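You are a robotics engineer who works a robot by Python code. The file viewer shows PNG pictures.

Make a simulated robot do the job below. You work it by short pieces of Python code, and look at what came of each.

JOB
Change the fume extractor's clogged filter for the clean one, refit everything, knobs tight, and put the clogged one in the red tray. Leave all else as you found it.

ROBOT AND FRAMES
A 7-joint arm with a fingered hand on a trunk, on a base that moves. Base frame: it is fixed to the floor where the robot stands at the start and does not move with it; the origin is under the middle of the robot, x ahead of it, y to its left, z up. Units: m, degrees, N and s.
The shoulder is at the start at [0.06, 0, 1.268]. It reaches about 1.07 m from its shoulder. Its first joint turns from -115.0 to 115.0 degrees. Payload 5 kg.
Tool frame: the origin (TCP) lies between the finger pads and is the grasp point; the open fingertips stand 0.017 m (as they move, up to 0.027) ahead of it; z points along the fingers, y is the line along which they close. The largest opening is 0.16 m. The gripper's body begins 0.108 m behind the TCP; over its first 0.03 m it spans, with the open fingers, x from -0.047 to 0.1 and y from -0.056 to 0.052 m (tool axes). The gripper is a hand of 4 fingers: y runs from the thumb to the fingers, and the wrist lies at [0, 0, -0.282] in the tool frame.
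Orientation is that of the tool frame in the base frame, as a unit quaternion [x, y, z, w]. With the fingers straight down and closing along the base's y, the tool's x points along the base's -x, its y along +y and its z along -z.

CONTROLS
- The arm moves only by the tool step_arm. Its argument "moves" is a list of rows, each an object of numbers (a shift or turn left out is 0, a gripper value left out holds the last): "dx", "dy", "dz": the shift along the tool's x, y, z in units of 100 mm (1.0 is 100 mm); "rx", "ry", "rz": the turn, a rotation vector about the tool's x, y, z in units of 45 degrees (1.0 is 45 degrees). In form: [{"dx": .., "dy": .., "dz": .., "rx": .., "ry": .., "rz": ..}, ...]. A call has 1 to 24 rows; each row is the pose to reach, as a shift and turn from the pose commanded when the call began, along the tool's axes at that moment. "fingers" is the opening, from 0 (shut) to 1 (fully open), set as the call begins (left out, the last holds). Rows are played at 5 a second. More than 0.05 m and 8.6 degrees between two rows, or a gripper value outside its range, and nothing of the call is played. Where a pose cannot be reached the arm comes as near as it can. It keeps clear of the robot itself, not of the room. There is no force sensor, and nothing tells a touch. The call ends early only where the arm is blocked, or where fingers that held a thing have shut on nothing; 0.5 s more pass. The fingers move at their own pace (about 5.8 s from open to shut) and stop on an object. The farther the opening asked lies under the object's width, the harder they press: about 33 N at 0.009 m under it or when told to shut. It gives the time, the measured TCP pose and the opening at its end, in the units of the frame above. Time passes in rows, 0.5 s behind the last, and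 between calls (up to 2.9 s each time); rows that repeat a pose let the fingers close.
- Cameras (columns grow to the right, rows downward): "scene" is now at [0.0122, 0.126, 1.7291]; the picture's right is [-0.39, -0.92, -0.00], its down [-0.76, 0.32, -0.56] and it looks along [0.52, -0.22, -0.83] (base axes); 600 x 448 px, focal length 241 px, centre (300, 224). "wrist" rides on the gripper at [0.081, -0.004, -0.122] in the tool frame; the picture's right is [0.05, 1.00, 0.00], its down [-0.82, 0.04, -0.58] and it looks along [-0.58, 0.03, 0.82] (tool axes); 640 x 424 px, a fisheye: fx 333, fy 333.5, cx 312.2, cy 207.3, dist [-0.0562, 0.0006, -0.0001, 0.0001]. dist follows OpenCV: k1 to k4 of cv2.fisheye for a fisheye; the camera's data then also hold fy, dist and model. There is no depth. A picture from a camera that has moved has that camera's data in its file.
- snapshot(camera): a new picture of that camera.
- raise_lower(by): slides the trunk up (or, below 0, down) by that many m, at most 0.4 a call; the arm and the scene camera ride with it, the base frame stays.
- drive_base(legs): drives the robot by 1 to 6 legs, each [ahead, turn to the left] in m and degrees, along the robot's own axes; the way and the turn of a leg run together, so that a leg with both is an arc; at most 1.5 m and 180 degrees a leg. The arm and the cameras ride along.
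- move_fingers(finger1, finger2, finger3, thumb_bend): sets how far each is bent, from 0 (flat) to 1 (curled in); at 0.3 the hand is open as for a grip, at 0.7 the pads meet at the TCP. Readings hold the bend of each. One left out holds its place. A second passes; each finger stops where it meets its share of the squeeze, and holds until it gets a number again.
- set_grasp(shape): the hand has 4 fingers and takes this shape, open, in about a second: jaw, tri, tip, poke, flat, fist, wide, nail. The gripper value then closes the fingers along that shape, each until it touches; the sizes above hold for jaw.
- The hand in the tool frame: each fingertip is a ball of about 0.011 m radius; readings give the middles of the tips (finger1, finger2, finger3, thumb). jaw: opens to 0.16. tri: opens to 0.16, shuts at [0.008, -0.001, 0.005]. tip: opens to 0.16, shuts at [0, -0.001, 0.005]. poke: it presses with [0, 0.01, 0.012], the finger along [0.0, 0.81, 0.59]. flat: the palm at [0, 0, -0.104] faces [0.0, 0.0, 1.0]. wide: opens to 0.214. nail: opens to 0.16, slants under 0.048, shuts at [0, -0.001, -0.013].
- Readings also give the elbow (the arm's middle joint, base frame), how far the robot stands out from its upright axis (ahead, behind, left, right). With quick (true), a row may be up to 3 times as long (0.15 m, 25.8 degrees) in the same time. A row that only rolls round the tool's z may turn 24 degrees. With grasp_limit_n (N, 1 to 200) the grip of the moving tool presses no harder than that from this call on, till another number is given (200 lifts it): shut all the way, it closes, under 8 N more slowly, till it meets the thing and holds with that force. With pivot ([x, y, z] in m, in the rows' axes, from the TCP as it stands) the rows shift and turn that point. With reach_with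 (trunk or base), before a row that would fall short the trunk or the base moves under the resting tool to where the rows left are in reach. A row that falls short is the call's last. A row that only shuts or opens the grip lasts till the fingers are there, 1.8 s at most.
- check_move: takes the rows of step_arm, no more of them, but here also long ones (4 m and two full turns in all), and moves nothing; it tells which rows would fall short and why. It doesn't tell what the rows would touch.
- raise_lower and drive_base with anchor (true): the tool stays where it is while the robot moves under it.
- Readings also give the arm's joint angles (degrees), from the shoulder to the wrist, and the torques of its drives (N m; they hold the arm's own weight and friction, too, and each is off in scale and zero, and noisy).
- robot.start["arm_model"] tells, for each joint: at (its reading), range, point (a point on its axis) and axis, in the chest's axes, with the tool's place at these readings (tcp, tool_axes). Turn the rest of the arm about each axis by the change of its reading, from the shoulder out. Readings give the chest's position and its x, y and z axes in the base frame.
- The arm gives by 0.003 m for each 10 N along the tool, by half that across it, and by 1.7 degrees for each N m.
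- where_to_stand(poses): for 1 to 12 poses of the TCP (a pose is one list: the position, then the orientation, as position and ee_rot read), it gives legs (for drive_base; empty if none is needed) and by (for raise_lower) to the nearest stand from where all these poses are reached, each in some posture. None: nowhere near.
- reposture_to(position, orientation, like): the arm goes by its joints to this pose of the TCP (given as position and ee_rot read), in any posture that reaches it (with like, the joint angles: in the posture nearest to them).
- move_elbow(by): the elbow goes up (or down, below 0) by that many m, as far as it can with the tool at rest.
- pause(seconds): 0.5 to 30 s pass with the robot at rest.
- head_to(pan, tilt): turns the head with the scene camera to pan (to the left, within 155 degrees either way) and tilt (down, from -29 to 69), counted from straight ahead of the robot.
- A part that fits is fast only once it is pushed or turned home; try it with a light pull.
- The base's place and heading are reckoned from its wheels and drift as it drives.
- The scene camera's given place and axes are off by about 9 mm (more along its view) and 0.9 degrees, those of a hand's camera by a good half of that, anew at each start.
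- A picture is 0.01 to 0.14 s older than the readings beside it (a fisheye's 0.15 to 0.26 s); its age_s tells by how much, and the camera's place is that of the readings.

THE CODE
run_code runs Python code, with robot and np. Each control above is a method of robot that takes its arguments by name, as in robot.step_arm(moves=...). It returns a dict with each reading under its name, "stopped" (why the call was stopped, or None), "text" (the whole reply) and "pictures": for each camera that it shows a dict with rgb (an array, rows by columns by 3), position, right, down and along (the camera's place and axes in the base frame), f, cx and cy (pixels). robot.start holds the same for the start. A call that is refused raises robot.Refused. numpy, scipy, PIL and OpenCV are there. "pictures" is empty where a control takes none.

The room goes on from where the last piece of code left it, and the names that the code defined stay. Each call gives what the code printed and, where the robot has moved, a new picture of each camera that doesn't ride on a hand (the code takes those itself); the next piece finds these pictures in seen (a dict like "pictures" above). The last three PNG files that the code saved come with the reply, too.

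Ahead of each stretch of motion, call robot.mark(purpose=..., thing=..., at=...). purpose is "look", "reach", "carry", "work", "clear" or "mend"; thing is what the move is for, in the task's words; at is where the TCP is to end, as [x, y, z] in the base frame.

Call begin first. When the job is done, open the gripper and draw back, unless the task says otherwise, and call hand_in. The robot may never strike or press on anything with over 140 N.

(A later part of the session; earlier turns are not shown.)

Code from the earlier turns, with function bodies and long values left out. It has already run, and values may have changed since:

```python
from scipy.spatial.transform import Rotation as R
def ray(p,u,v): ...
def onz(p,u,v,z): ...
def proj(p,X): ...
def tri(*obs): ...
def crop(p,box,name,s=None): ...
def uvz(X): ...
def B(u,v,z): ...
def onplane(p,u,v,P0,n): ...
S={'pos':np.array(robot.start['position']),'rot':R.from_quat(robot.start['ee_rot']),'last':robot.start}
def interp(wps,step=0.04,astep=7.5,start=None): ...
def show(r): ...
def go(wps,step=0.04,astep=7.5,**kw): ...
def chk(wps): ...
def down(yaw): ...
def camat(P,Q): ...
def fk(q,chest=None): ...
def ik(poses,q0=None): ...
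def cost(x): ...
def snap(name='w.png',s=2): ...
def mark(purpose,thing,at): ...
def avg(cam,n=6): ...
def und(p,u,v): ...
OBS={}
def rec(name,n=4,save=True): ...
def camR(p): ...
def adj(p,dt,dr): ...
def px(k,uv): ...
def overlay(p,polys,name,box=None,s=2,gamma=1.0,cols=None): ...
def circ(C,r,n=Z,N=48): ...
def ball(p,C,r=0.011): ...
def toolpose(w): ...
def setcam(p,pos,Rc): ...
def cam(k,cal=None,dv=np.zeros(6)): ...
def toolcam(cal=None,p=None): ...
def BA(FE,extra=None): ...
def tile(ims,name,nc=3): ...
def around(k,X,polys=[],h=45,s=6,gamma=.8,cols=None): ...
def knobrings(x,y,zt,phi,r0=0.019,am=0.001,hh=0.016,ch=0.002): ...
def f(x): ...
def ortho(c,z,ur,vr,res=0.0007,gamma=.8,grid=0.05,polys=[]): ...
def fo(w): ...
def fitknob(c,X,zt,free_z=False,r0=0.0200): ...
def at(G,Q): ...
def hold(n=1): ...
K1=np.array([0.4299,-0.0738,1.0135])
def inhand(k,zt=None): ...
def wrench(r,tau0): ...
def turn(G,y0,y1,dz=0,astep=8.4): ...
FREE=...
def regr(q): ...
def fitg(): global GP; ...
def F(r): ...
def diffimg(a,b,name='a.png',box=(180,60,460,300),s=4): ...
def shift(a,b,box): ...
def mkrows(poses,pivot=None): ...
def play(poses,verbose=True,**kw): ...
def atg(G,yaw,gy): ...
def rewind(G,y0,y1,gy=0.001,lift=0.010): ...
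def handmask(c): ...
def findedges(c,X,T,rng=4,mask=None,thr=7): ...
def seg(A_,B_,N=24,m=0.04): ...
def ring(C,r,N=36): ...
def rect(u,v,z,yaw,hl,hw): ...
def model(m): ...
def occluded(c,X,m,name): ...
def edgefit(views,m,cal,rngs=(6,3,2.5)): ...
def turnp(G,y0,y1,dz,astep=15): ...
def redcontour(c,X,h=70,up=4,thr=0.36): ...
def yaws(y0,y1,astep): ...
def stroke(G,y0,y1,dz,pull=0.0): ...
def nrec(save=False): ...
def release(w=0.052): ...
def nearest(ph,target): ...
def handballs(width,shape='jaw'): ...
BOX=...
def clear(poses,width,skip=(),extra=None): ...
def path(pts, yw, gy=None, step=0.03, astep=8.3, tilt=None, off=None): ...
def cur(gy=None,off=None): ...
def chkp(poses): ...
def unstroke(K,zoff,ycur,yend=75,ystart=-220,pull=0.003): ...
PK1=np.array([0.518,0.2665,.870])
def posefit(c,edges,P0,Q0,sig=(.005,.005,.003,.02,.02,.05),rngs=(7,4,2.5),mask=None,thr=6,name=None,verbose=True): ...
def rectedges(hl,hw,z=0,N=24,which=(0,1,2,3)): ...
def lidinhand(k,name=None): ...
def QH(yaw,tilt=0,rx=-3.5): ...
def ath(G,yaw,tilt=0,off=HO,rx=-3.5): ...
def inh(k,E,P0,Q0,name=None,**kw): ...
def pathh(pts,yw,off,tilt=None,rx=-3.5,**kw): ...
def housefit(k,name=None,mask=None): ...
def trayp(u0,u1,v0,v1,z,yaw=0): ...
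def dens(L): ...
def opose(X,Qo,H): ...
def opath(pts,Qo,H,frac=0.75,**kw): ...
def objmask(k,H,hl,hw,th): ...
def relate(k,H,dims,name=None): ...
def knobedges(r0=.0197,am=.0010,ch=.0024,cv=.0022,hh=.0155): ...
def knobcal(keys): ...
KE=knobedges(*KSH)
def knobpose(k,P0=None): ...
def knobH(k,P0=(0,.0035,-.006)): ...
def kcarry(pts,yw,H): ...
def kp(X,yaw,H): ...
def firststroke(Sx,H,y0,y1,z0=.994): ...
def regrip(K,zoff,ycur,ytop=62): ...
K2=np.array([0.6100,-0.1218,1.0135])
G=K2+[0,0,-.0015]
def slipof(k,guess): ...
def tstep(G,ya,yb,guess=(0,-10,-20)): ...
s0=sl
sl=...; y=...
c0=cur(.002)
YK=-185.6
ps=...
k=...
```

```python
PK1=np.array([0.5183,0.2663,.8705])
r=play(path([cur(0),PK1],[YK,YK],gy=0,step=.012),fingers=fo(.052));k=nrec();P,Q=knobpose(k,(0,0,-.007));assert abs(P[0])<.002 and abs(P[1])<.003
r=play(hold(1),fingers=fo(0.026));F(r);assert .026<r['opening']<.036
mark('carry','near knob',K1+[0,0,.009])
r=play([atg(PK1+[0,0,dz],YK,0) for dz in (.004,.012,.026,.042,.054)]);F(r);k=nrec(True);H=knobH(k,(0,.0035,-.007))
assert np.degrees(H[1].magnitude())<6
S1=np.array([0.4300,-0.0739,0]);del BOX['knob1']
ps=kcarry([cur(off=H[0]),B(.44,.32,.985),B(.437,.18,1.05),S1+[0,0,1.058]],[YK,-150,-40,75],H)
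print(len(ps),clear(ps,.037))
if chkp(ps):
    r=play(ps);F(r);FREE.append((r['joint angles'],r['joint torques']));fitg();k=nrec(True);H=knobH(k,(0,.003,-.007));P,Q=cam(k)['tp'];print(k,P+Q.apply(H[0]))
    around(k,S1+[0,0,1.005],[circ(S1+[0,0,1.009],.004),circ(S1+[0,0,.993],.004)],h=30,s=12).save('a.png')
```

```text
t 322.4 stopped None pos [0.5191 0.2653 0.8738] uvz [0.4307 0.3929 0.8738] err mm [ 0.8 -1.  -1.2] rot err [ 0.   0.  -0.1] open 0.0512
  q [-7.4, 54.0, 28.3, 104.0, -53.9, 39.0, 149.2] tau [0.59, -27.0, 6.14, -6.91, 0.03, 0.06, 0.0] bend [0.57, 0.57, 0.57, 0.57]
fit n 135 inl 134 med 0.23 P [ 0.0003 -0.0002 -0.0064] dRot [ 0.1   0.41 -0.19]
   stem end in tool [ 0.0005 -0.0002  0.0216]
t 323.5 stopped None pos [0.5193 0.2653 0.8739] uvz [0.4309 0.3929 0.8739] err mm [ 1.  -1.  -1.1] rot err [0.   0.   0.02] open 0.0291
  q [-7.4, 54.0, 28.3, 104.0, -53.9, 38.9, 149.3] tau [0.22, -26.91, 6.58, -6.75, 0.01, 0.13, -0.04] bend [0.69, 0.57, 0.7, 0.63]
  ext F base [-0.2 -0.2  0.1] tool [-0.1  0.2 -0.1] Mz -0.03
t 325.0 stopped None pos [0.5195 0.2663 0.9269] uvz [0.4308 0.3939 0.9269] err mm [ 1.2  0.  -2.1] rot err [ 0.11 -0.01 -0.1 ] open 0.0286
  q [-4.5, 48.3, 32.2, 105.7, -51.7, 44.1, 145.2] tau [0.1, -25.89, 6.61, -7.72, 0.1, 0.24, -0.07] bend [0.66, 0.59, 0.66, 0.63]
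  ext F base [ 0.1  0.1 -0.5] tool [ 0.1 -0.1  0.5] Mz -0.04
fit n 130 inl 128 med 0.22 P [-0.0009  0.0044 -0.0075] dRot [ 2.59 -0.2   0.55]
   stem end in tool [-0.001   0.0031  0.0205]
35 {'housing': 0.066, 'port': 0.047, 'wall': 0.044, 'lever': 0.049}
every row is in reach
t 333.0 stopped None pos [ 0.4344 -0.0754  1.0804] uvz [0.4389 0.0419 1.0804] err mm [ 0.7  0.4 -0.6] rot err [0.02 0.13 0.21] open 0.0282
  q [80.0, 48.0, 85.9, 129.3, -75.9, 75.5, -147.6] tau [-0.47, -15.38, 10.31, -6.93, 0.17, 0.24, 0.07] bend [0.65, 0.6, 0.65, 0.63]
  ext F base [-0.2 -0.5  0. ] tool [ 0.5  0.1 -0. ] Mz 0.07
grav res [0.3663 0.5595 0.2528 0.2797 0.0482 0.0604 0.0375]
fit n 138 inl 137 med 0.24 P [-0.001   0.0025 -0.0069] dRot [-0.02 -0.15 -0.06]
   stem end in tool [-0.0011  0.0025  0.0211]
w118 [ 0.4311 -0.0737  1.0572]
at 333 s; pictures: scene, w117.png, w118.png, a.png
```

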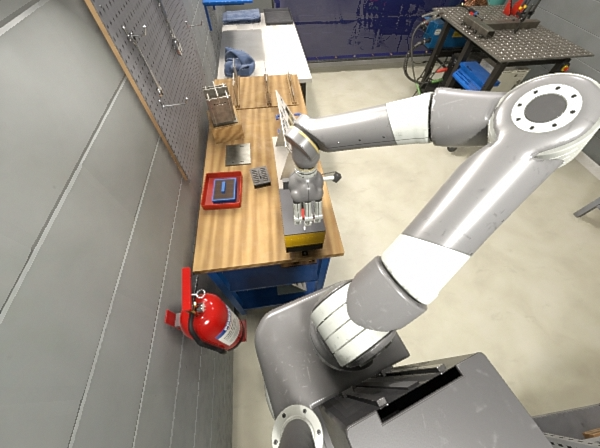

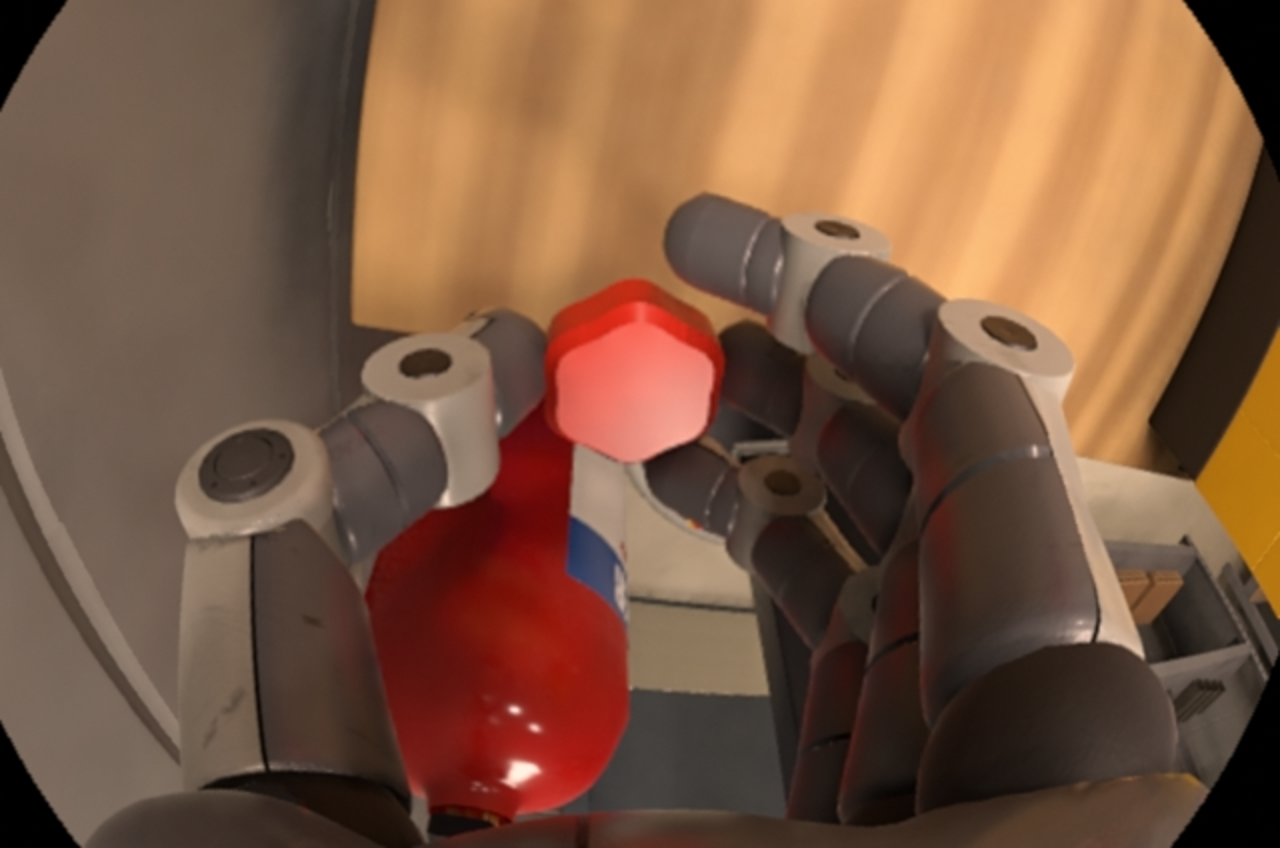

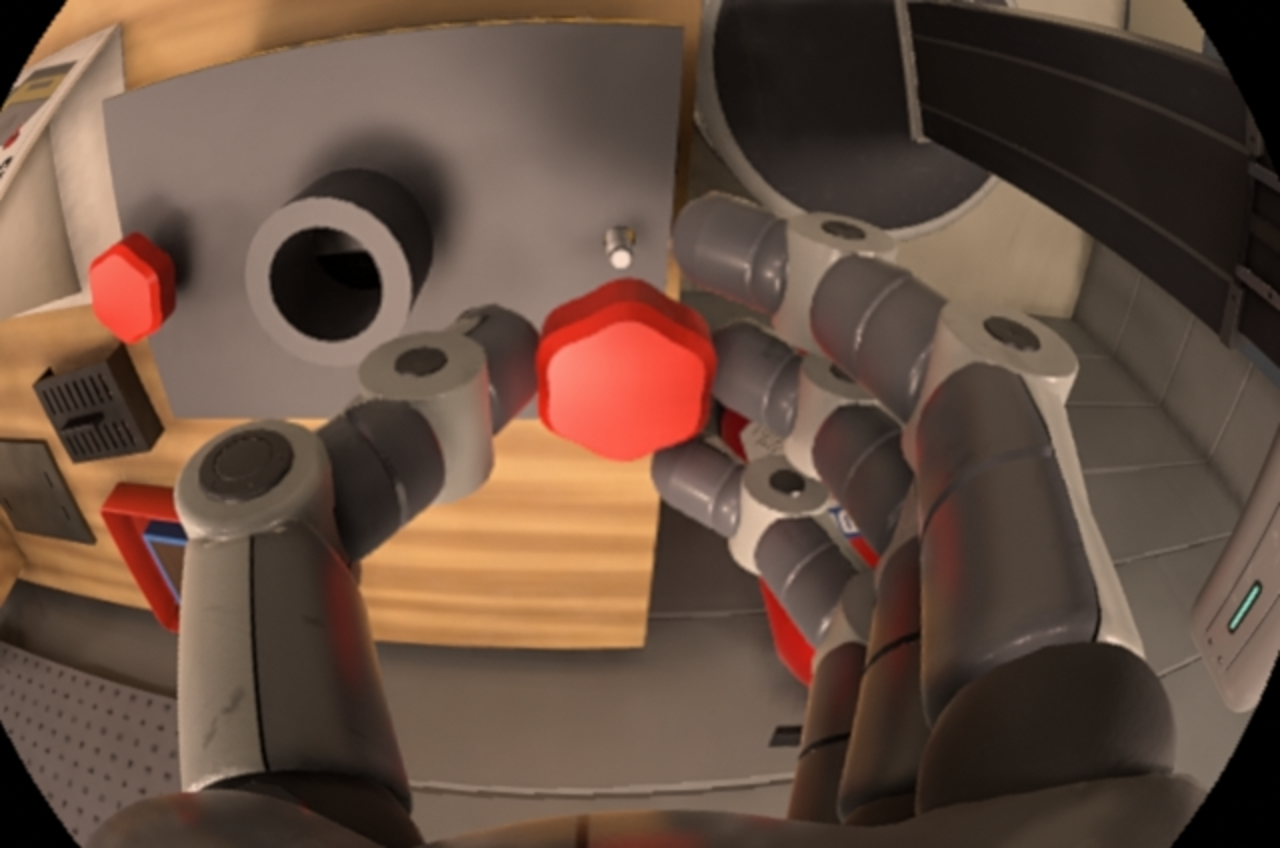

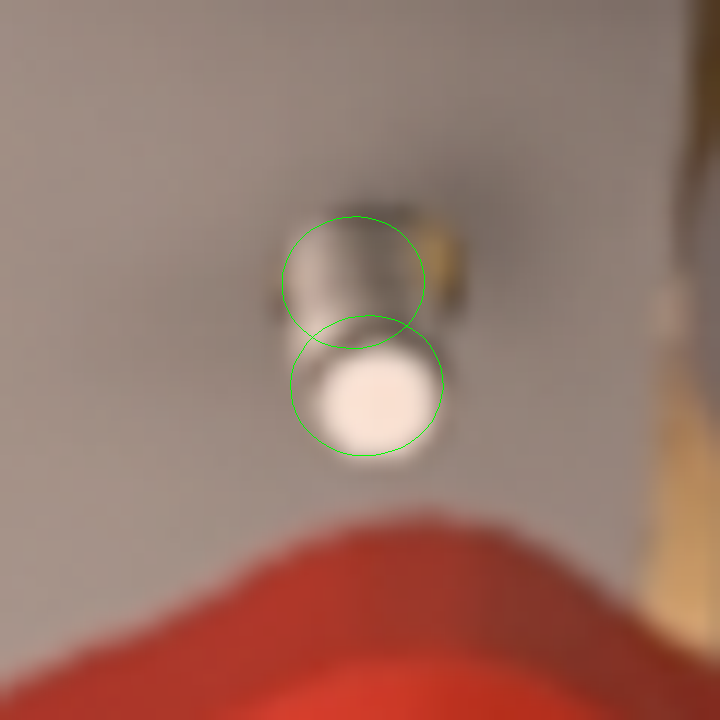

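```python
S1=np.array([0.4296,-0.0736,0]);Q0=S['rot'];ps=[]
for i,z in enumerate((1.053,1.043,1.032,1.022,1.015,1.011,1.008,1.006,1.0045)):
    Q1=down(75)*H[1].inv();Q=Q0*R.from_rotvec((Q0.inv()*Q1).as_rotvec()*min(1,(i+1)/3));ps.append((S1+[0,0,z]-Q.apply(H[0]),Q))
r=play(ps);Wr=F(r);k=nrec();H1=knobH(k,(0,.003,-.007));P,Q=cam(k)['tp'];print(k,P+Q.apply(H1[0]))
if Wr[2]<2.5 and np.degrees(H1[1].magnitude())<3:
    r=play([kp(S1+[0,0,z],75,H) for z in (1.002,.9995,.997,.9955,.9945)]);Wr=F(r)
k=nrec(True);H1=knobH(k,(0,.003,-.007));P,Q=cam(k)['tp'];print(k,P+Q.apply(H1[0]))
```

```text
t 335.3 stopped None pos [ 0.4326 -0.0752  1.0288] uvz [0.4371 0.0416 1.0288] err mm [0.8 0.1 0.5] rot err [ 0.11  0.25 -0.05] open 0.0282
  q [77.2, 50.6, 79.2, 133.2, -83.2, 67.5, -138.7] tau [0.6, -16.51, 10.17, -5.64, 0.14, 0.13, -0.05] bend [0.65, 0.6, 0.66, 0.63]
  ext F base [ 0.3  0.2 -0.8] tool [-0.3 -0.3  0.8] Mz -0.04
fit n 137 inl 135 med 0.23 P [-0.0009  0.0031 -0.0073] dRot [ 1.27 -0.45  0.17]
   stem end in tool [-0.0011  0.0025  0.0207]
w119 [ 0.4306 -0.0738  1.0054]
t 336.7 stopped None pos [ 0.434  -0.0757  1.0187] uvz [0.4386 0.0415 1.0187] err mm [ 2.2 -0.4  0.4] rot err [ 0.11  0.25 -0.05] open 0.0282
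  q [76.3, 51.2, 77.7, 133.4, -84.3, 66.5, -137.6] tau [0.64, -16.22, 9.67, -5.82, -0.11, 0.07, -0.09] bend [0.65, 0.6, 0.65, 0.63]
  ext F base [-0.5  0.9  1.1] tool [-0.8  0.8 -1.1] Mz -0.07
fit n 137 inl 137 med 0.23 P [-0.0008  0.0027 -0.008 ] dRot [ 0.42 -0.48  0.68]
   stem end in tool [-0.001   0.0025  0.02  ]
w120 [ 0.4315 -0.0743  0.996 ]
at 337 s; pictures: scene, w120.png
```

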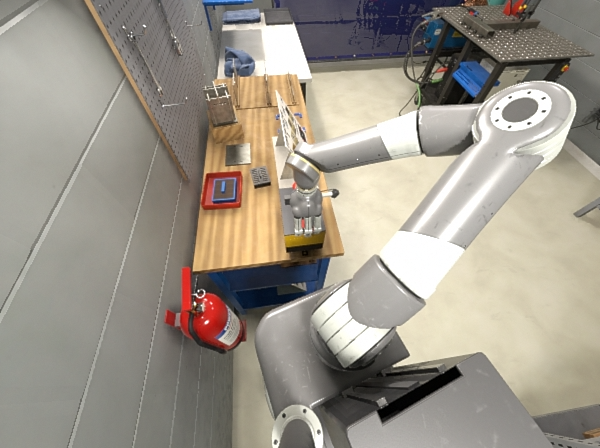

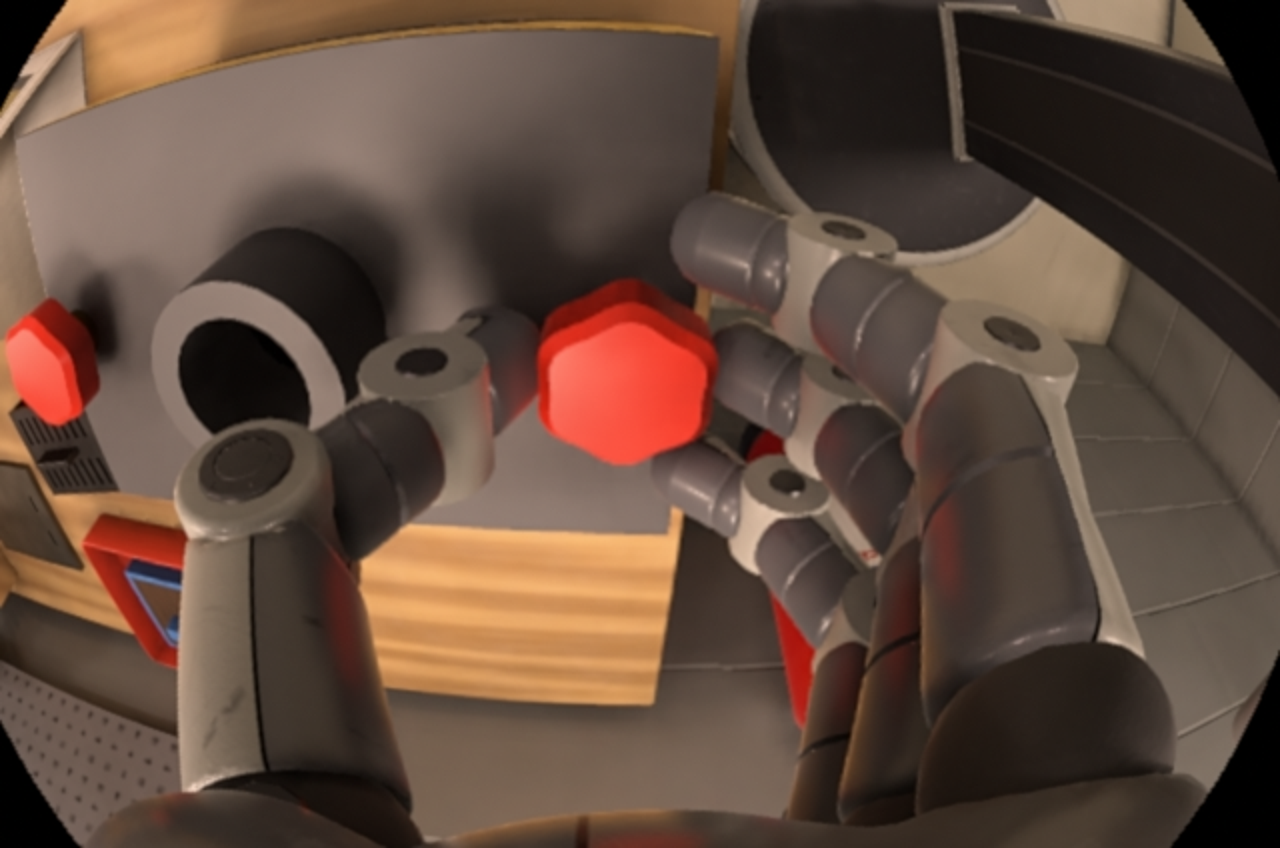

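```python
S1=np.array([0.4300,-0.0738,0]);K1=S1+[0,0,1.0135]
mark('work','near knob',K1+[0,0,.003])
r=play(firststroke(S1,H,75,-225,z0=.9936));Wr=F(r);k=nrec(True);H1=knobH(k,(0,.003,-.007));P,Q=cam(k)['tp'];print(k,P+Q.apply(H1[0]))
if Wr[2]<-3:
    for zoff in (.0015,.0005):
        y0=regrip(K1,zoff,-225)
        r=stroke(K1+[0,0,zoff-.0015],y0,-225,-0.001);Wr=F(r);k=nrec(True);knobpose(k,(0,.003,-.006))
        if abs(Wr[5])>.15: break
```

```text
t 345.2 stopped None pos [ 0.4327 -0.0724  1.0184] uvz [0.4365 0.0443 1.0184] err mm [ 0.4 -0.9 -2.7] rot err [-0.42  0.18  0.03] open 0.0282
  q [62.2, 29.6, 57.5, 133.5, -54.9, 44.1, 152.0] tau [-0.34, -16.77, 6.85, -7.24, 0.56, 0.53, 0.02] bend [0.65, 0.6, 0.65, 0.63]
  ext F base [ 2.2 -1.5 -7.4] tool [ 2.6 -0.5  7.4] Mz 0.04
fit n 134 inl 134 med 0.03 P [-0.0005  0.0026 -0.0065] dRot [ 0.61  0.32 -1.29]
   stem end in tool [-0.0003  0.0023  0.0215]
w121 [ 0.4309 -0.0741  0.9944]
fit n 137 inl 137 med 0.24 P [ 0.0006  0.0025 -0.0051] dRot [ 0.69  0.37 -0.8 ]
   stem end in tool [0.0007 0.0022 0.0229]
phase 15.795195990611518 [ 0.4316 -0.0742 15.524   1.0239  0.2762]
fit n 138 inl 134 med 0.22 P [-0.0001  0.0043 -0.0073] dRot [ 0.02 -0.33 -0.86]
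   stem end in tool [-0.0003  0.0043  0.0207]
y0 75.52402853421499 stem [ 0.4309 -0.0741  0.9951]
t 356.9 stopped None pos [ 0.4335 -0.0719  1.0184] uvz [0.4371 0.045  1.0184] err mm [ 1.2 -0.4  1.4] rot err [-0.02  0.26 -0.08] open 0.0289
  q [68.9, 36.4, 66.0, 133.6, -65.8, 50.1, 157.5] tau [0.4, -14.92, 5.45, -5.01, 0.12, 0.51, 0.07] bend [0.66, 0.6, 0.66, 0.62]
  ext F base [1.3 1.  5.9] tool [ 0.2 -1.6 -5.9] Mz 0.08
fit n 136 inl 136 med 0.23 P [-0.0004  0.0033 -0.0063] dRot [-0.04  0.23 -1.82]
   stem end in tool [-0.0003  0.0033  0.0217]
fit n 137 inl 136 med 0.23 P [ 0.0004  0.0019 -0.0087] dRot [ 0.28  0.31 -1.89]
   stem end in tool [0.0005 0.0018 0.0193]
phase 16.886771604389025 [ 0.4297 -0.0735 16.9681  1.023   0.3035]
fit n 97 inl 86 med 0.45 P [-0.0001  0.002  -0.0059] dRot [-12.56  -8.21  -3.32]
   stem end in tool [-0.0039  0.0082  0.0211]
y0 76.96805195590568 stem [ 0.4278 -0.0702  0.9927]
t 368.5 stopped None pos [ 0.4343 -0.0724  1.0166] uvz [0.438  0.0448 1.0166] err mm [ 2.  -0.9  0.6] rot err [-0.02  0.26  0.03] open 0.0293
  q [73.8, 45.9, 73.9, 133.4, -78.4, 60.3, 162.1] tau [-0.07, -15.27, 8.44, -5.57, 0.06, 0.24, 0.04] bend [0.66, 0.6, 0.66, 0.62]
  ext F base [-0.   0.1  2.9] tool [-0.1 -0.1 -2.9] Mz 0.05
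fit n 135 inl 134 med 0.03 P [-0.001   0.0031 -0.0063] dRot [ 0.22  0.02 -1.17]
   stem end in tool [-0.001   0.003   0.0217]
at 368 s; pictures: scene, w121.png, w124.png, w127.png
```

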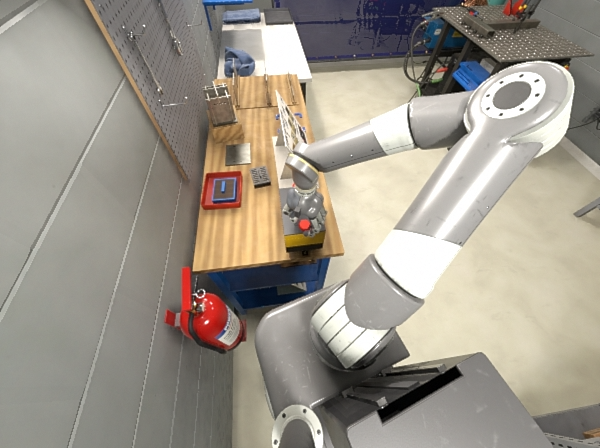

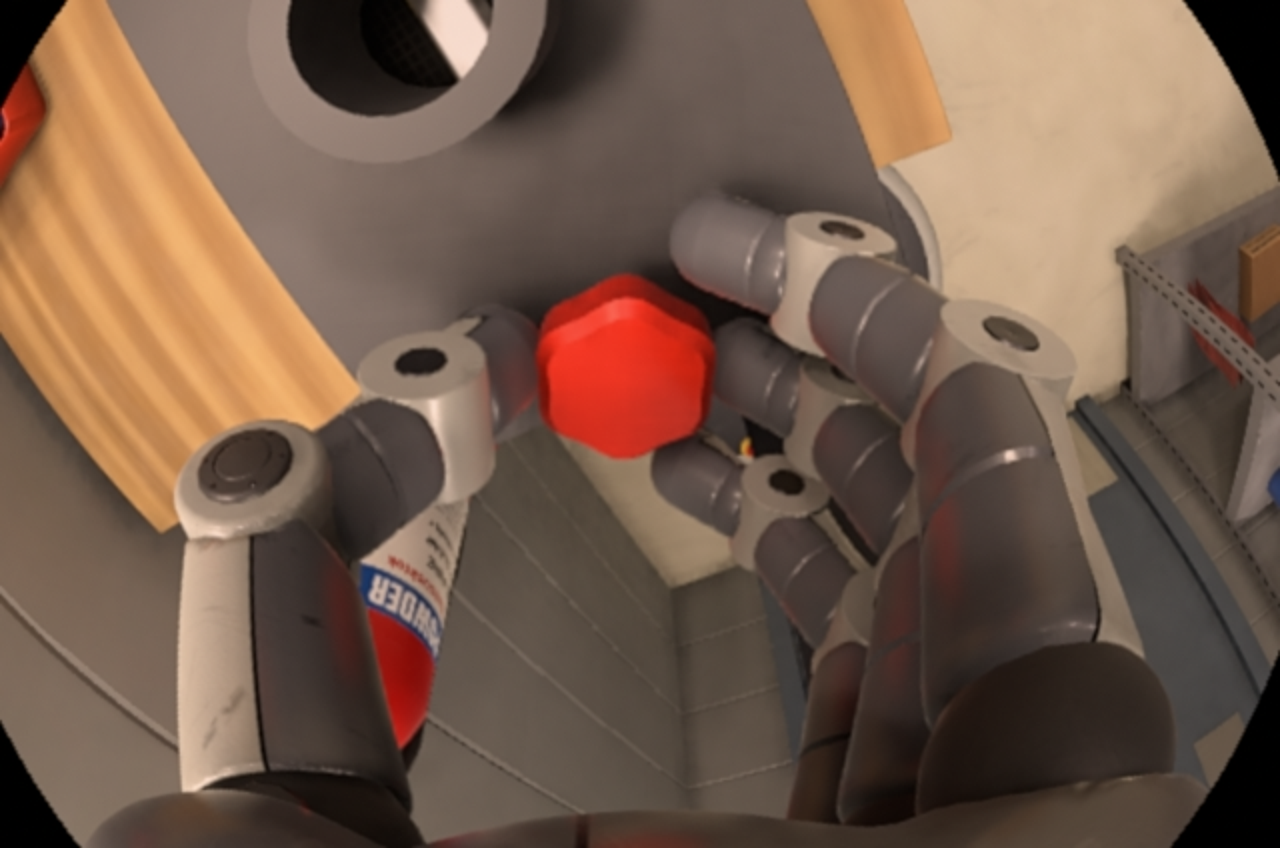

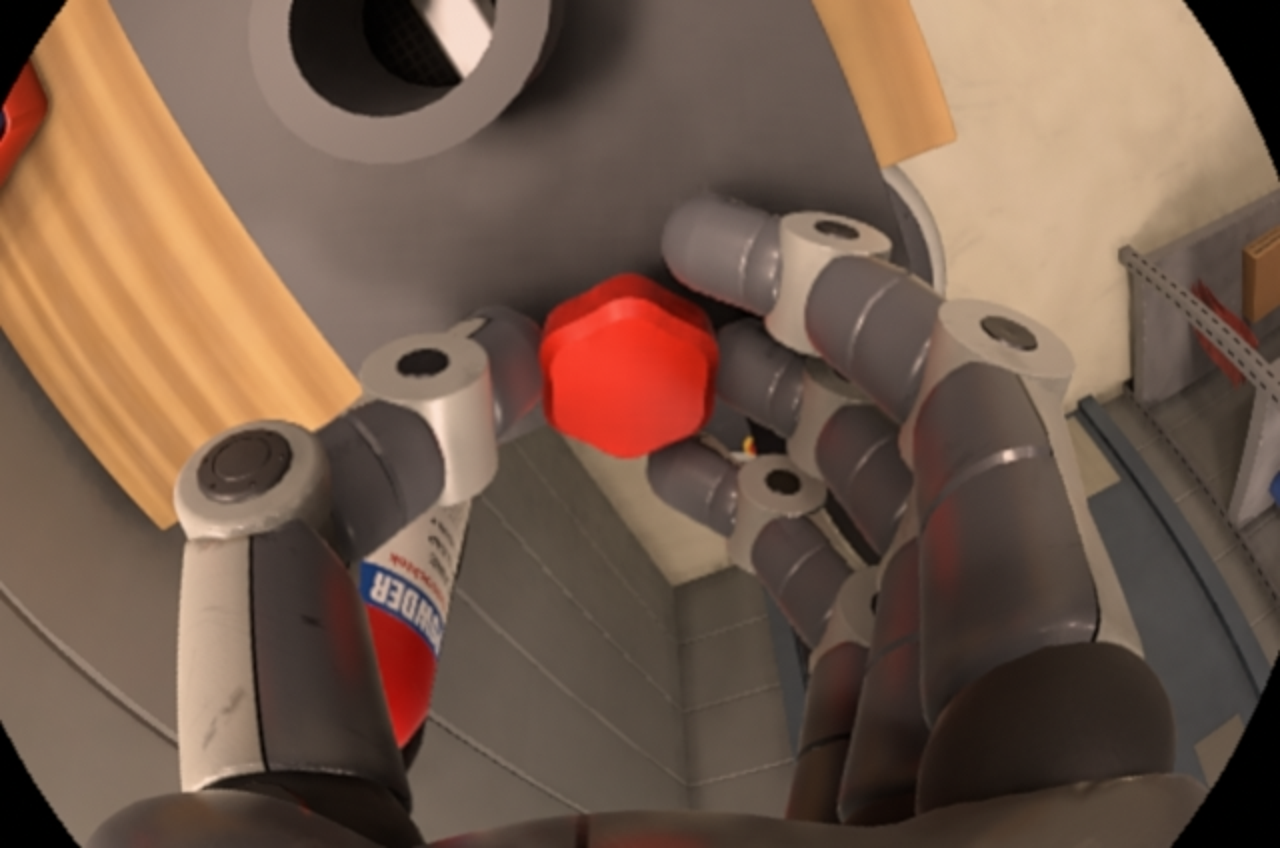

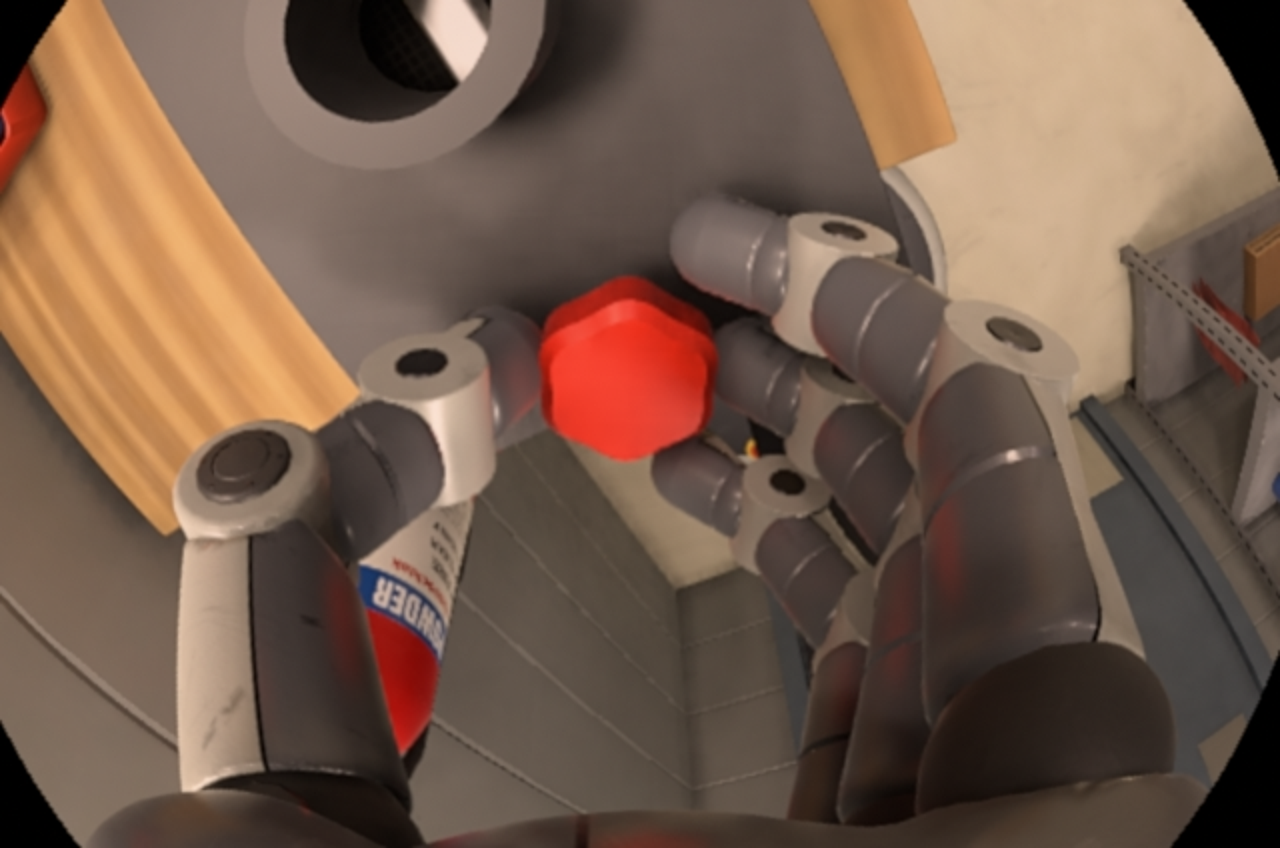

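```python
y0=regrip(K1,0,-225);G=K1+[0,0,-.001]
r=stroke(G,y0,-125,-0.0005);Wr=F(r);k=nrec();sc_,P_,sl=slipof(k,(0,-10,-20,15));print(sc_,P_,sl)
G=K1+[0,0,-.0018];y=-125;GO=np.array([0,0.0055,0.0045])
r=play([at(G,y)],fingers=0.0);F(r);s0=sl
for dy in (16,16,11,11,10,10,10):
    tq,sl=tstep(G,y,y-dy,(sl,sl-6,sl-12));y-=dy
    if abs(tq)>.30 or abs((sl-s0+30)%60-30)>10: break
```

```text
fit n 136 inl 136 med 0.23 P [-0.0004  0.0034 -0.0081] dRot [ 0.16  0.16 -0.77]
   stem end in tool [-0.0003  0.0033  0.0199]
phase 15.771469805509952 [ 0.4314 -0.074  15.3839  1.0221  0.376 ]
fit n 138 inl 134 med 0.23 P [-0.0003  0.0042 -0.0072] dRot [ 0.11 -0.25 -0.75]
   stem end in tool [-0.0005  0.0042  0.0208]
y0 75.38393919211106 stem [ 0.4313 -0.0735  0.9942]
t 378.6 stopped None pos [ 0.4282 -0.0696  1.0169] uvz [0.4314 0.0459 1.0169] err mm [0.9 2.3 0.4] rot err [-0.35 -0.31  0.23] open 0.0284
  q [77.1, 55.1, 80.0, 134.4, -88.9, 70.7, 64.3] tau [1.25, -17.3, 8.5, -4.45, -0.05, 1.03, -0.02] bend [0.66, 0.59, 0.66, 0.63]
  ext F base [2.6 3.5 1.9] tool [ 4.3  0.1 -1.9] Mz -0.01
125 [-0.0001  0.0035 -0.0053] -2.1599909959957118
t 379.3 stopped None pos [ 0.4263 -0.0685  1.0173] uvz [0.4293 0.0464 1.0173] err mm [0.8 2.1 1.1] rot err [-0.51 -0.26  0.23] open 0.0245
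  q [77.1, 55.0, 80.0, 135.0, -89.3, 70.3, 65.2] tau [2.69, -17.64, 8.39, -5.57, -0.75, 0.7, 0.06] bend [0.72, 0.58, 0.71, 0.64]
  ext F base [0.3 5.4 2.7] tool [ 4.6 -2.8 -2.8] Mz 0.06
yaw -141 tau7 0.05 slip -2.6 phase 41.6 111 [-0.0002  0.0067 -0.006 ] yawerr -0.15 open 0.0233  ext F base [0.3 3.9 1.6] tool [ 2.7 -2.8 -1.6] Mz 0.07
yaw -157 tau7 0.07 slip -3.5 phase 26.5 106 [-0.0003  0.0066 -0.0058] yawerr -0.32 open 0.0233  ext F base [2.2 6.6 2.6] tool [ 4.6 -5.2 -2.7] Mz 0.1
yaw -168 tau7 0.17 slip -5.1 phase 17.1 101 [-0.0003  0.0066 -0.0059] yawerr -0.06 open 0.0228  ext F base [1.1 4.7 3.2] tool [ 2.1 -4.3 -3.2] Mz 0.19
yaw -179 tau7 0.08 slip -11.0 phase 12.0 94 [ 0.0015  0.0068 -0.0065] yawerr -0.38 open 0.0226  ext F base [-1.6  6.6  0.7] tool [-1.5 -6.6 -0.8] Mz 0.1
yaw -189 tau7 0.31 slip -14.7 phase 5.7 54 [-0.0015  0.0058 -0.0021] yawerr -0.4 open 0.0214  ext F base [-0.5  6.5 -1.5] tool [-1.5 -6.4  1.4] Mz 0.33
at 383 s; pictures: scene, w133.png, w134.png, w135.png
```

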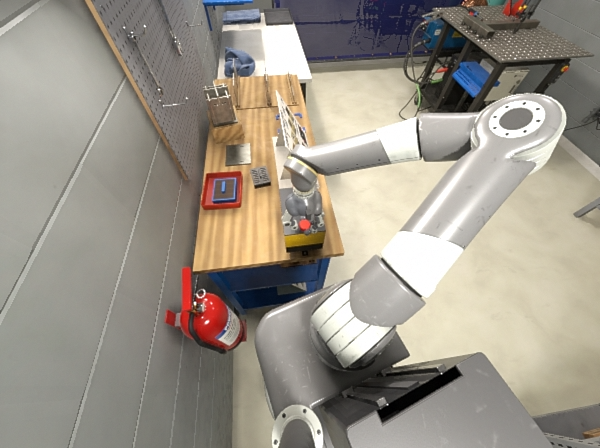

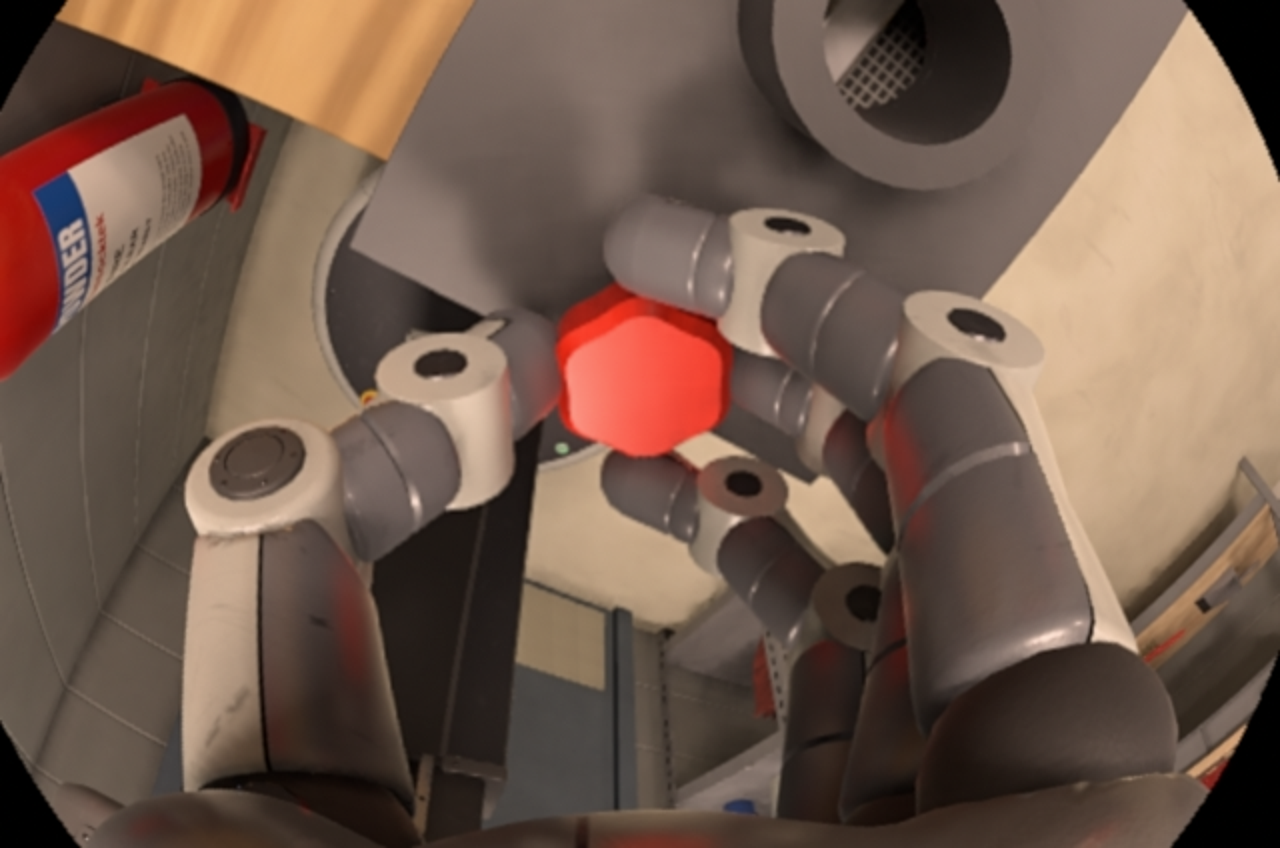

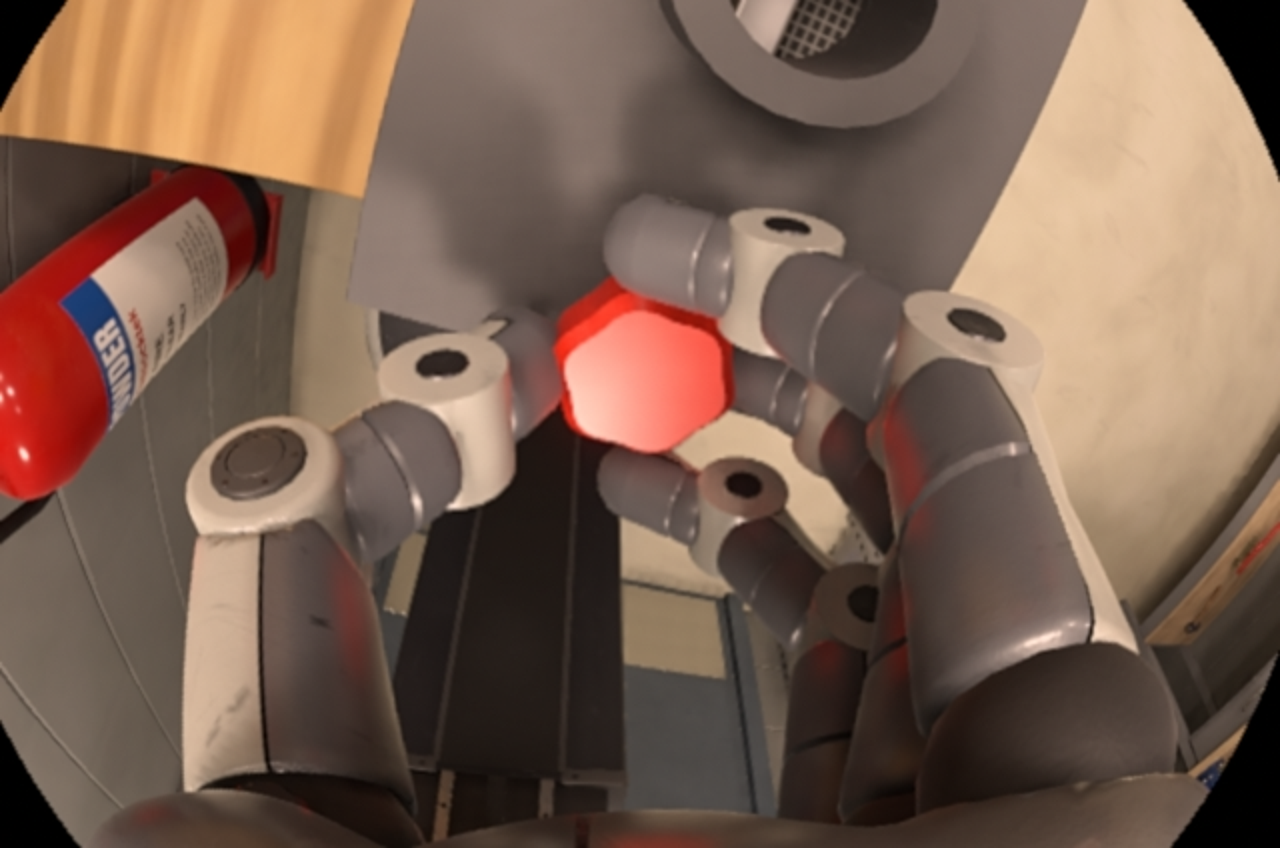

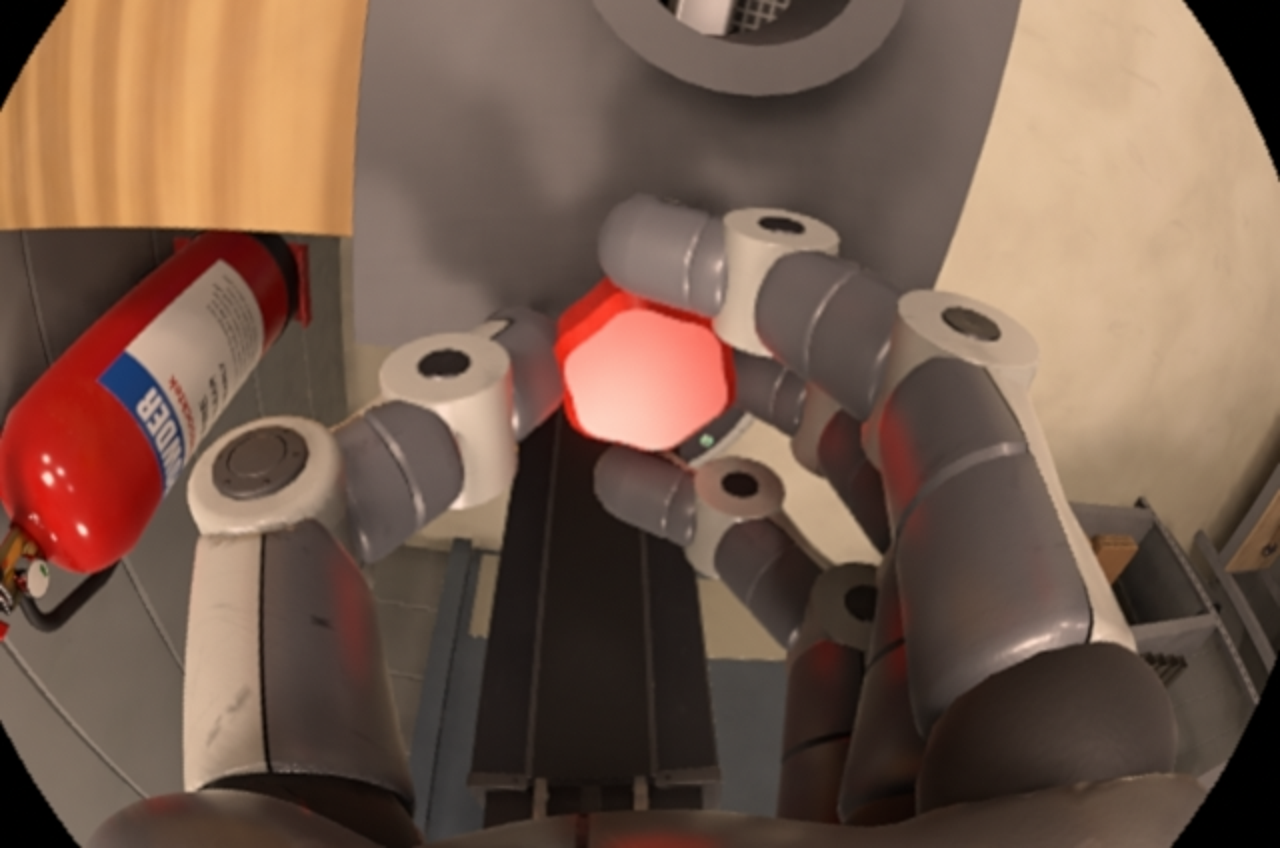

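```python
tq,sl=tstep(G,y,y-6,(-14,-18,-22));y-=6
END=B(.40,-.10,1.14);mark('clear','near knob',END)
release(.057);k=nrec(True);print(fitknob(cam(k),K1,1.021,True,.02))
c0=cur(.002)
ps=path([c0,c0+[0,0,.04],B(.425,.01,1.11),END],[y,y,-188,-165],gy=.002,step=.025)
print(clear(ps,.057))
if chkp(ps):
    r=play(ps[:5],verbose=False);r=play(ps[5:],fingers=fo(.10));k=nrec(True)
    tile([around(kk,B(.66,.2,.88),h=80,s=5) for kk in ('s1','s'+k[1:])],'a.png',2)
```

```text
yaw -195 tau7 0.36 slip -16.3 phase 1.3 91 [ 0.0017  0.0071 -0.0066] yawerr -0.52 open 0.0211  ext F base [-1.4  6.2 -1. ] tool [-2.9 -5.7  0.9] Mz 0.36
[ 0.4677 -0.0792  0.3541  1.0843  9.4782]
{'housing': 0.014, 'port': 0.026}
every row is in reach
t 388.8 stopped None pos [ 0.3601 -0.201   1.1446] uvz [ 0.4004 -0.0989  1.1446] err mm [ 1.2 -0.9  0.1] rot err [ 0.    0.   -0.06] open 0.0966
  q [111.5, 52.6, 102.7, 131.3, -79.6, 88.6, 68.0] tau [-0.43, -14.18, 10.59, -7.55, 0.07, 0.01, 0.0] bend [0.45, 0.45, 0.45, 0.46]
at 389 s; pictures: scene, w137.png, w138.png, a.png
```

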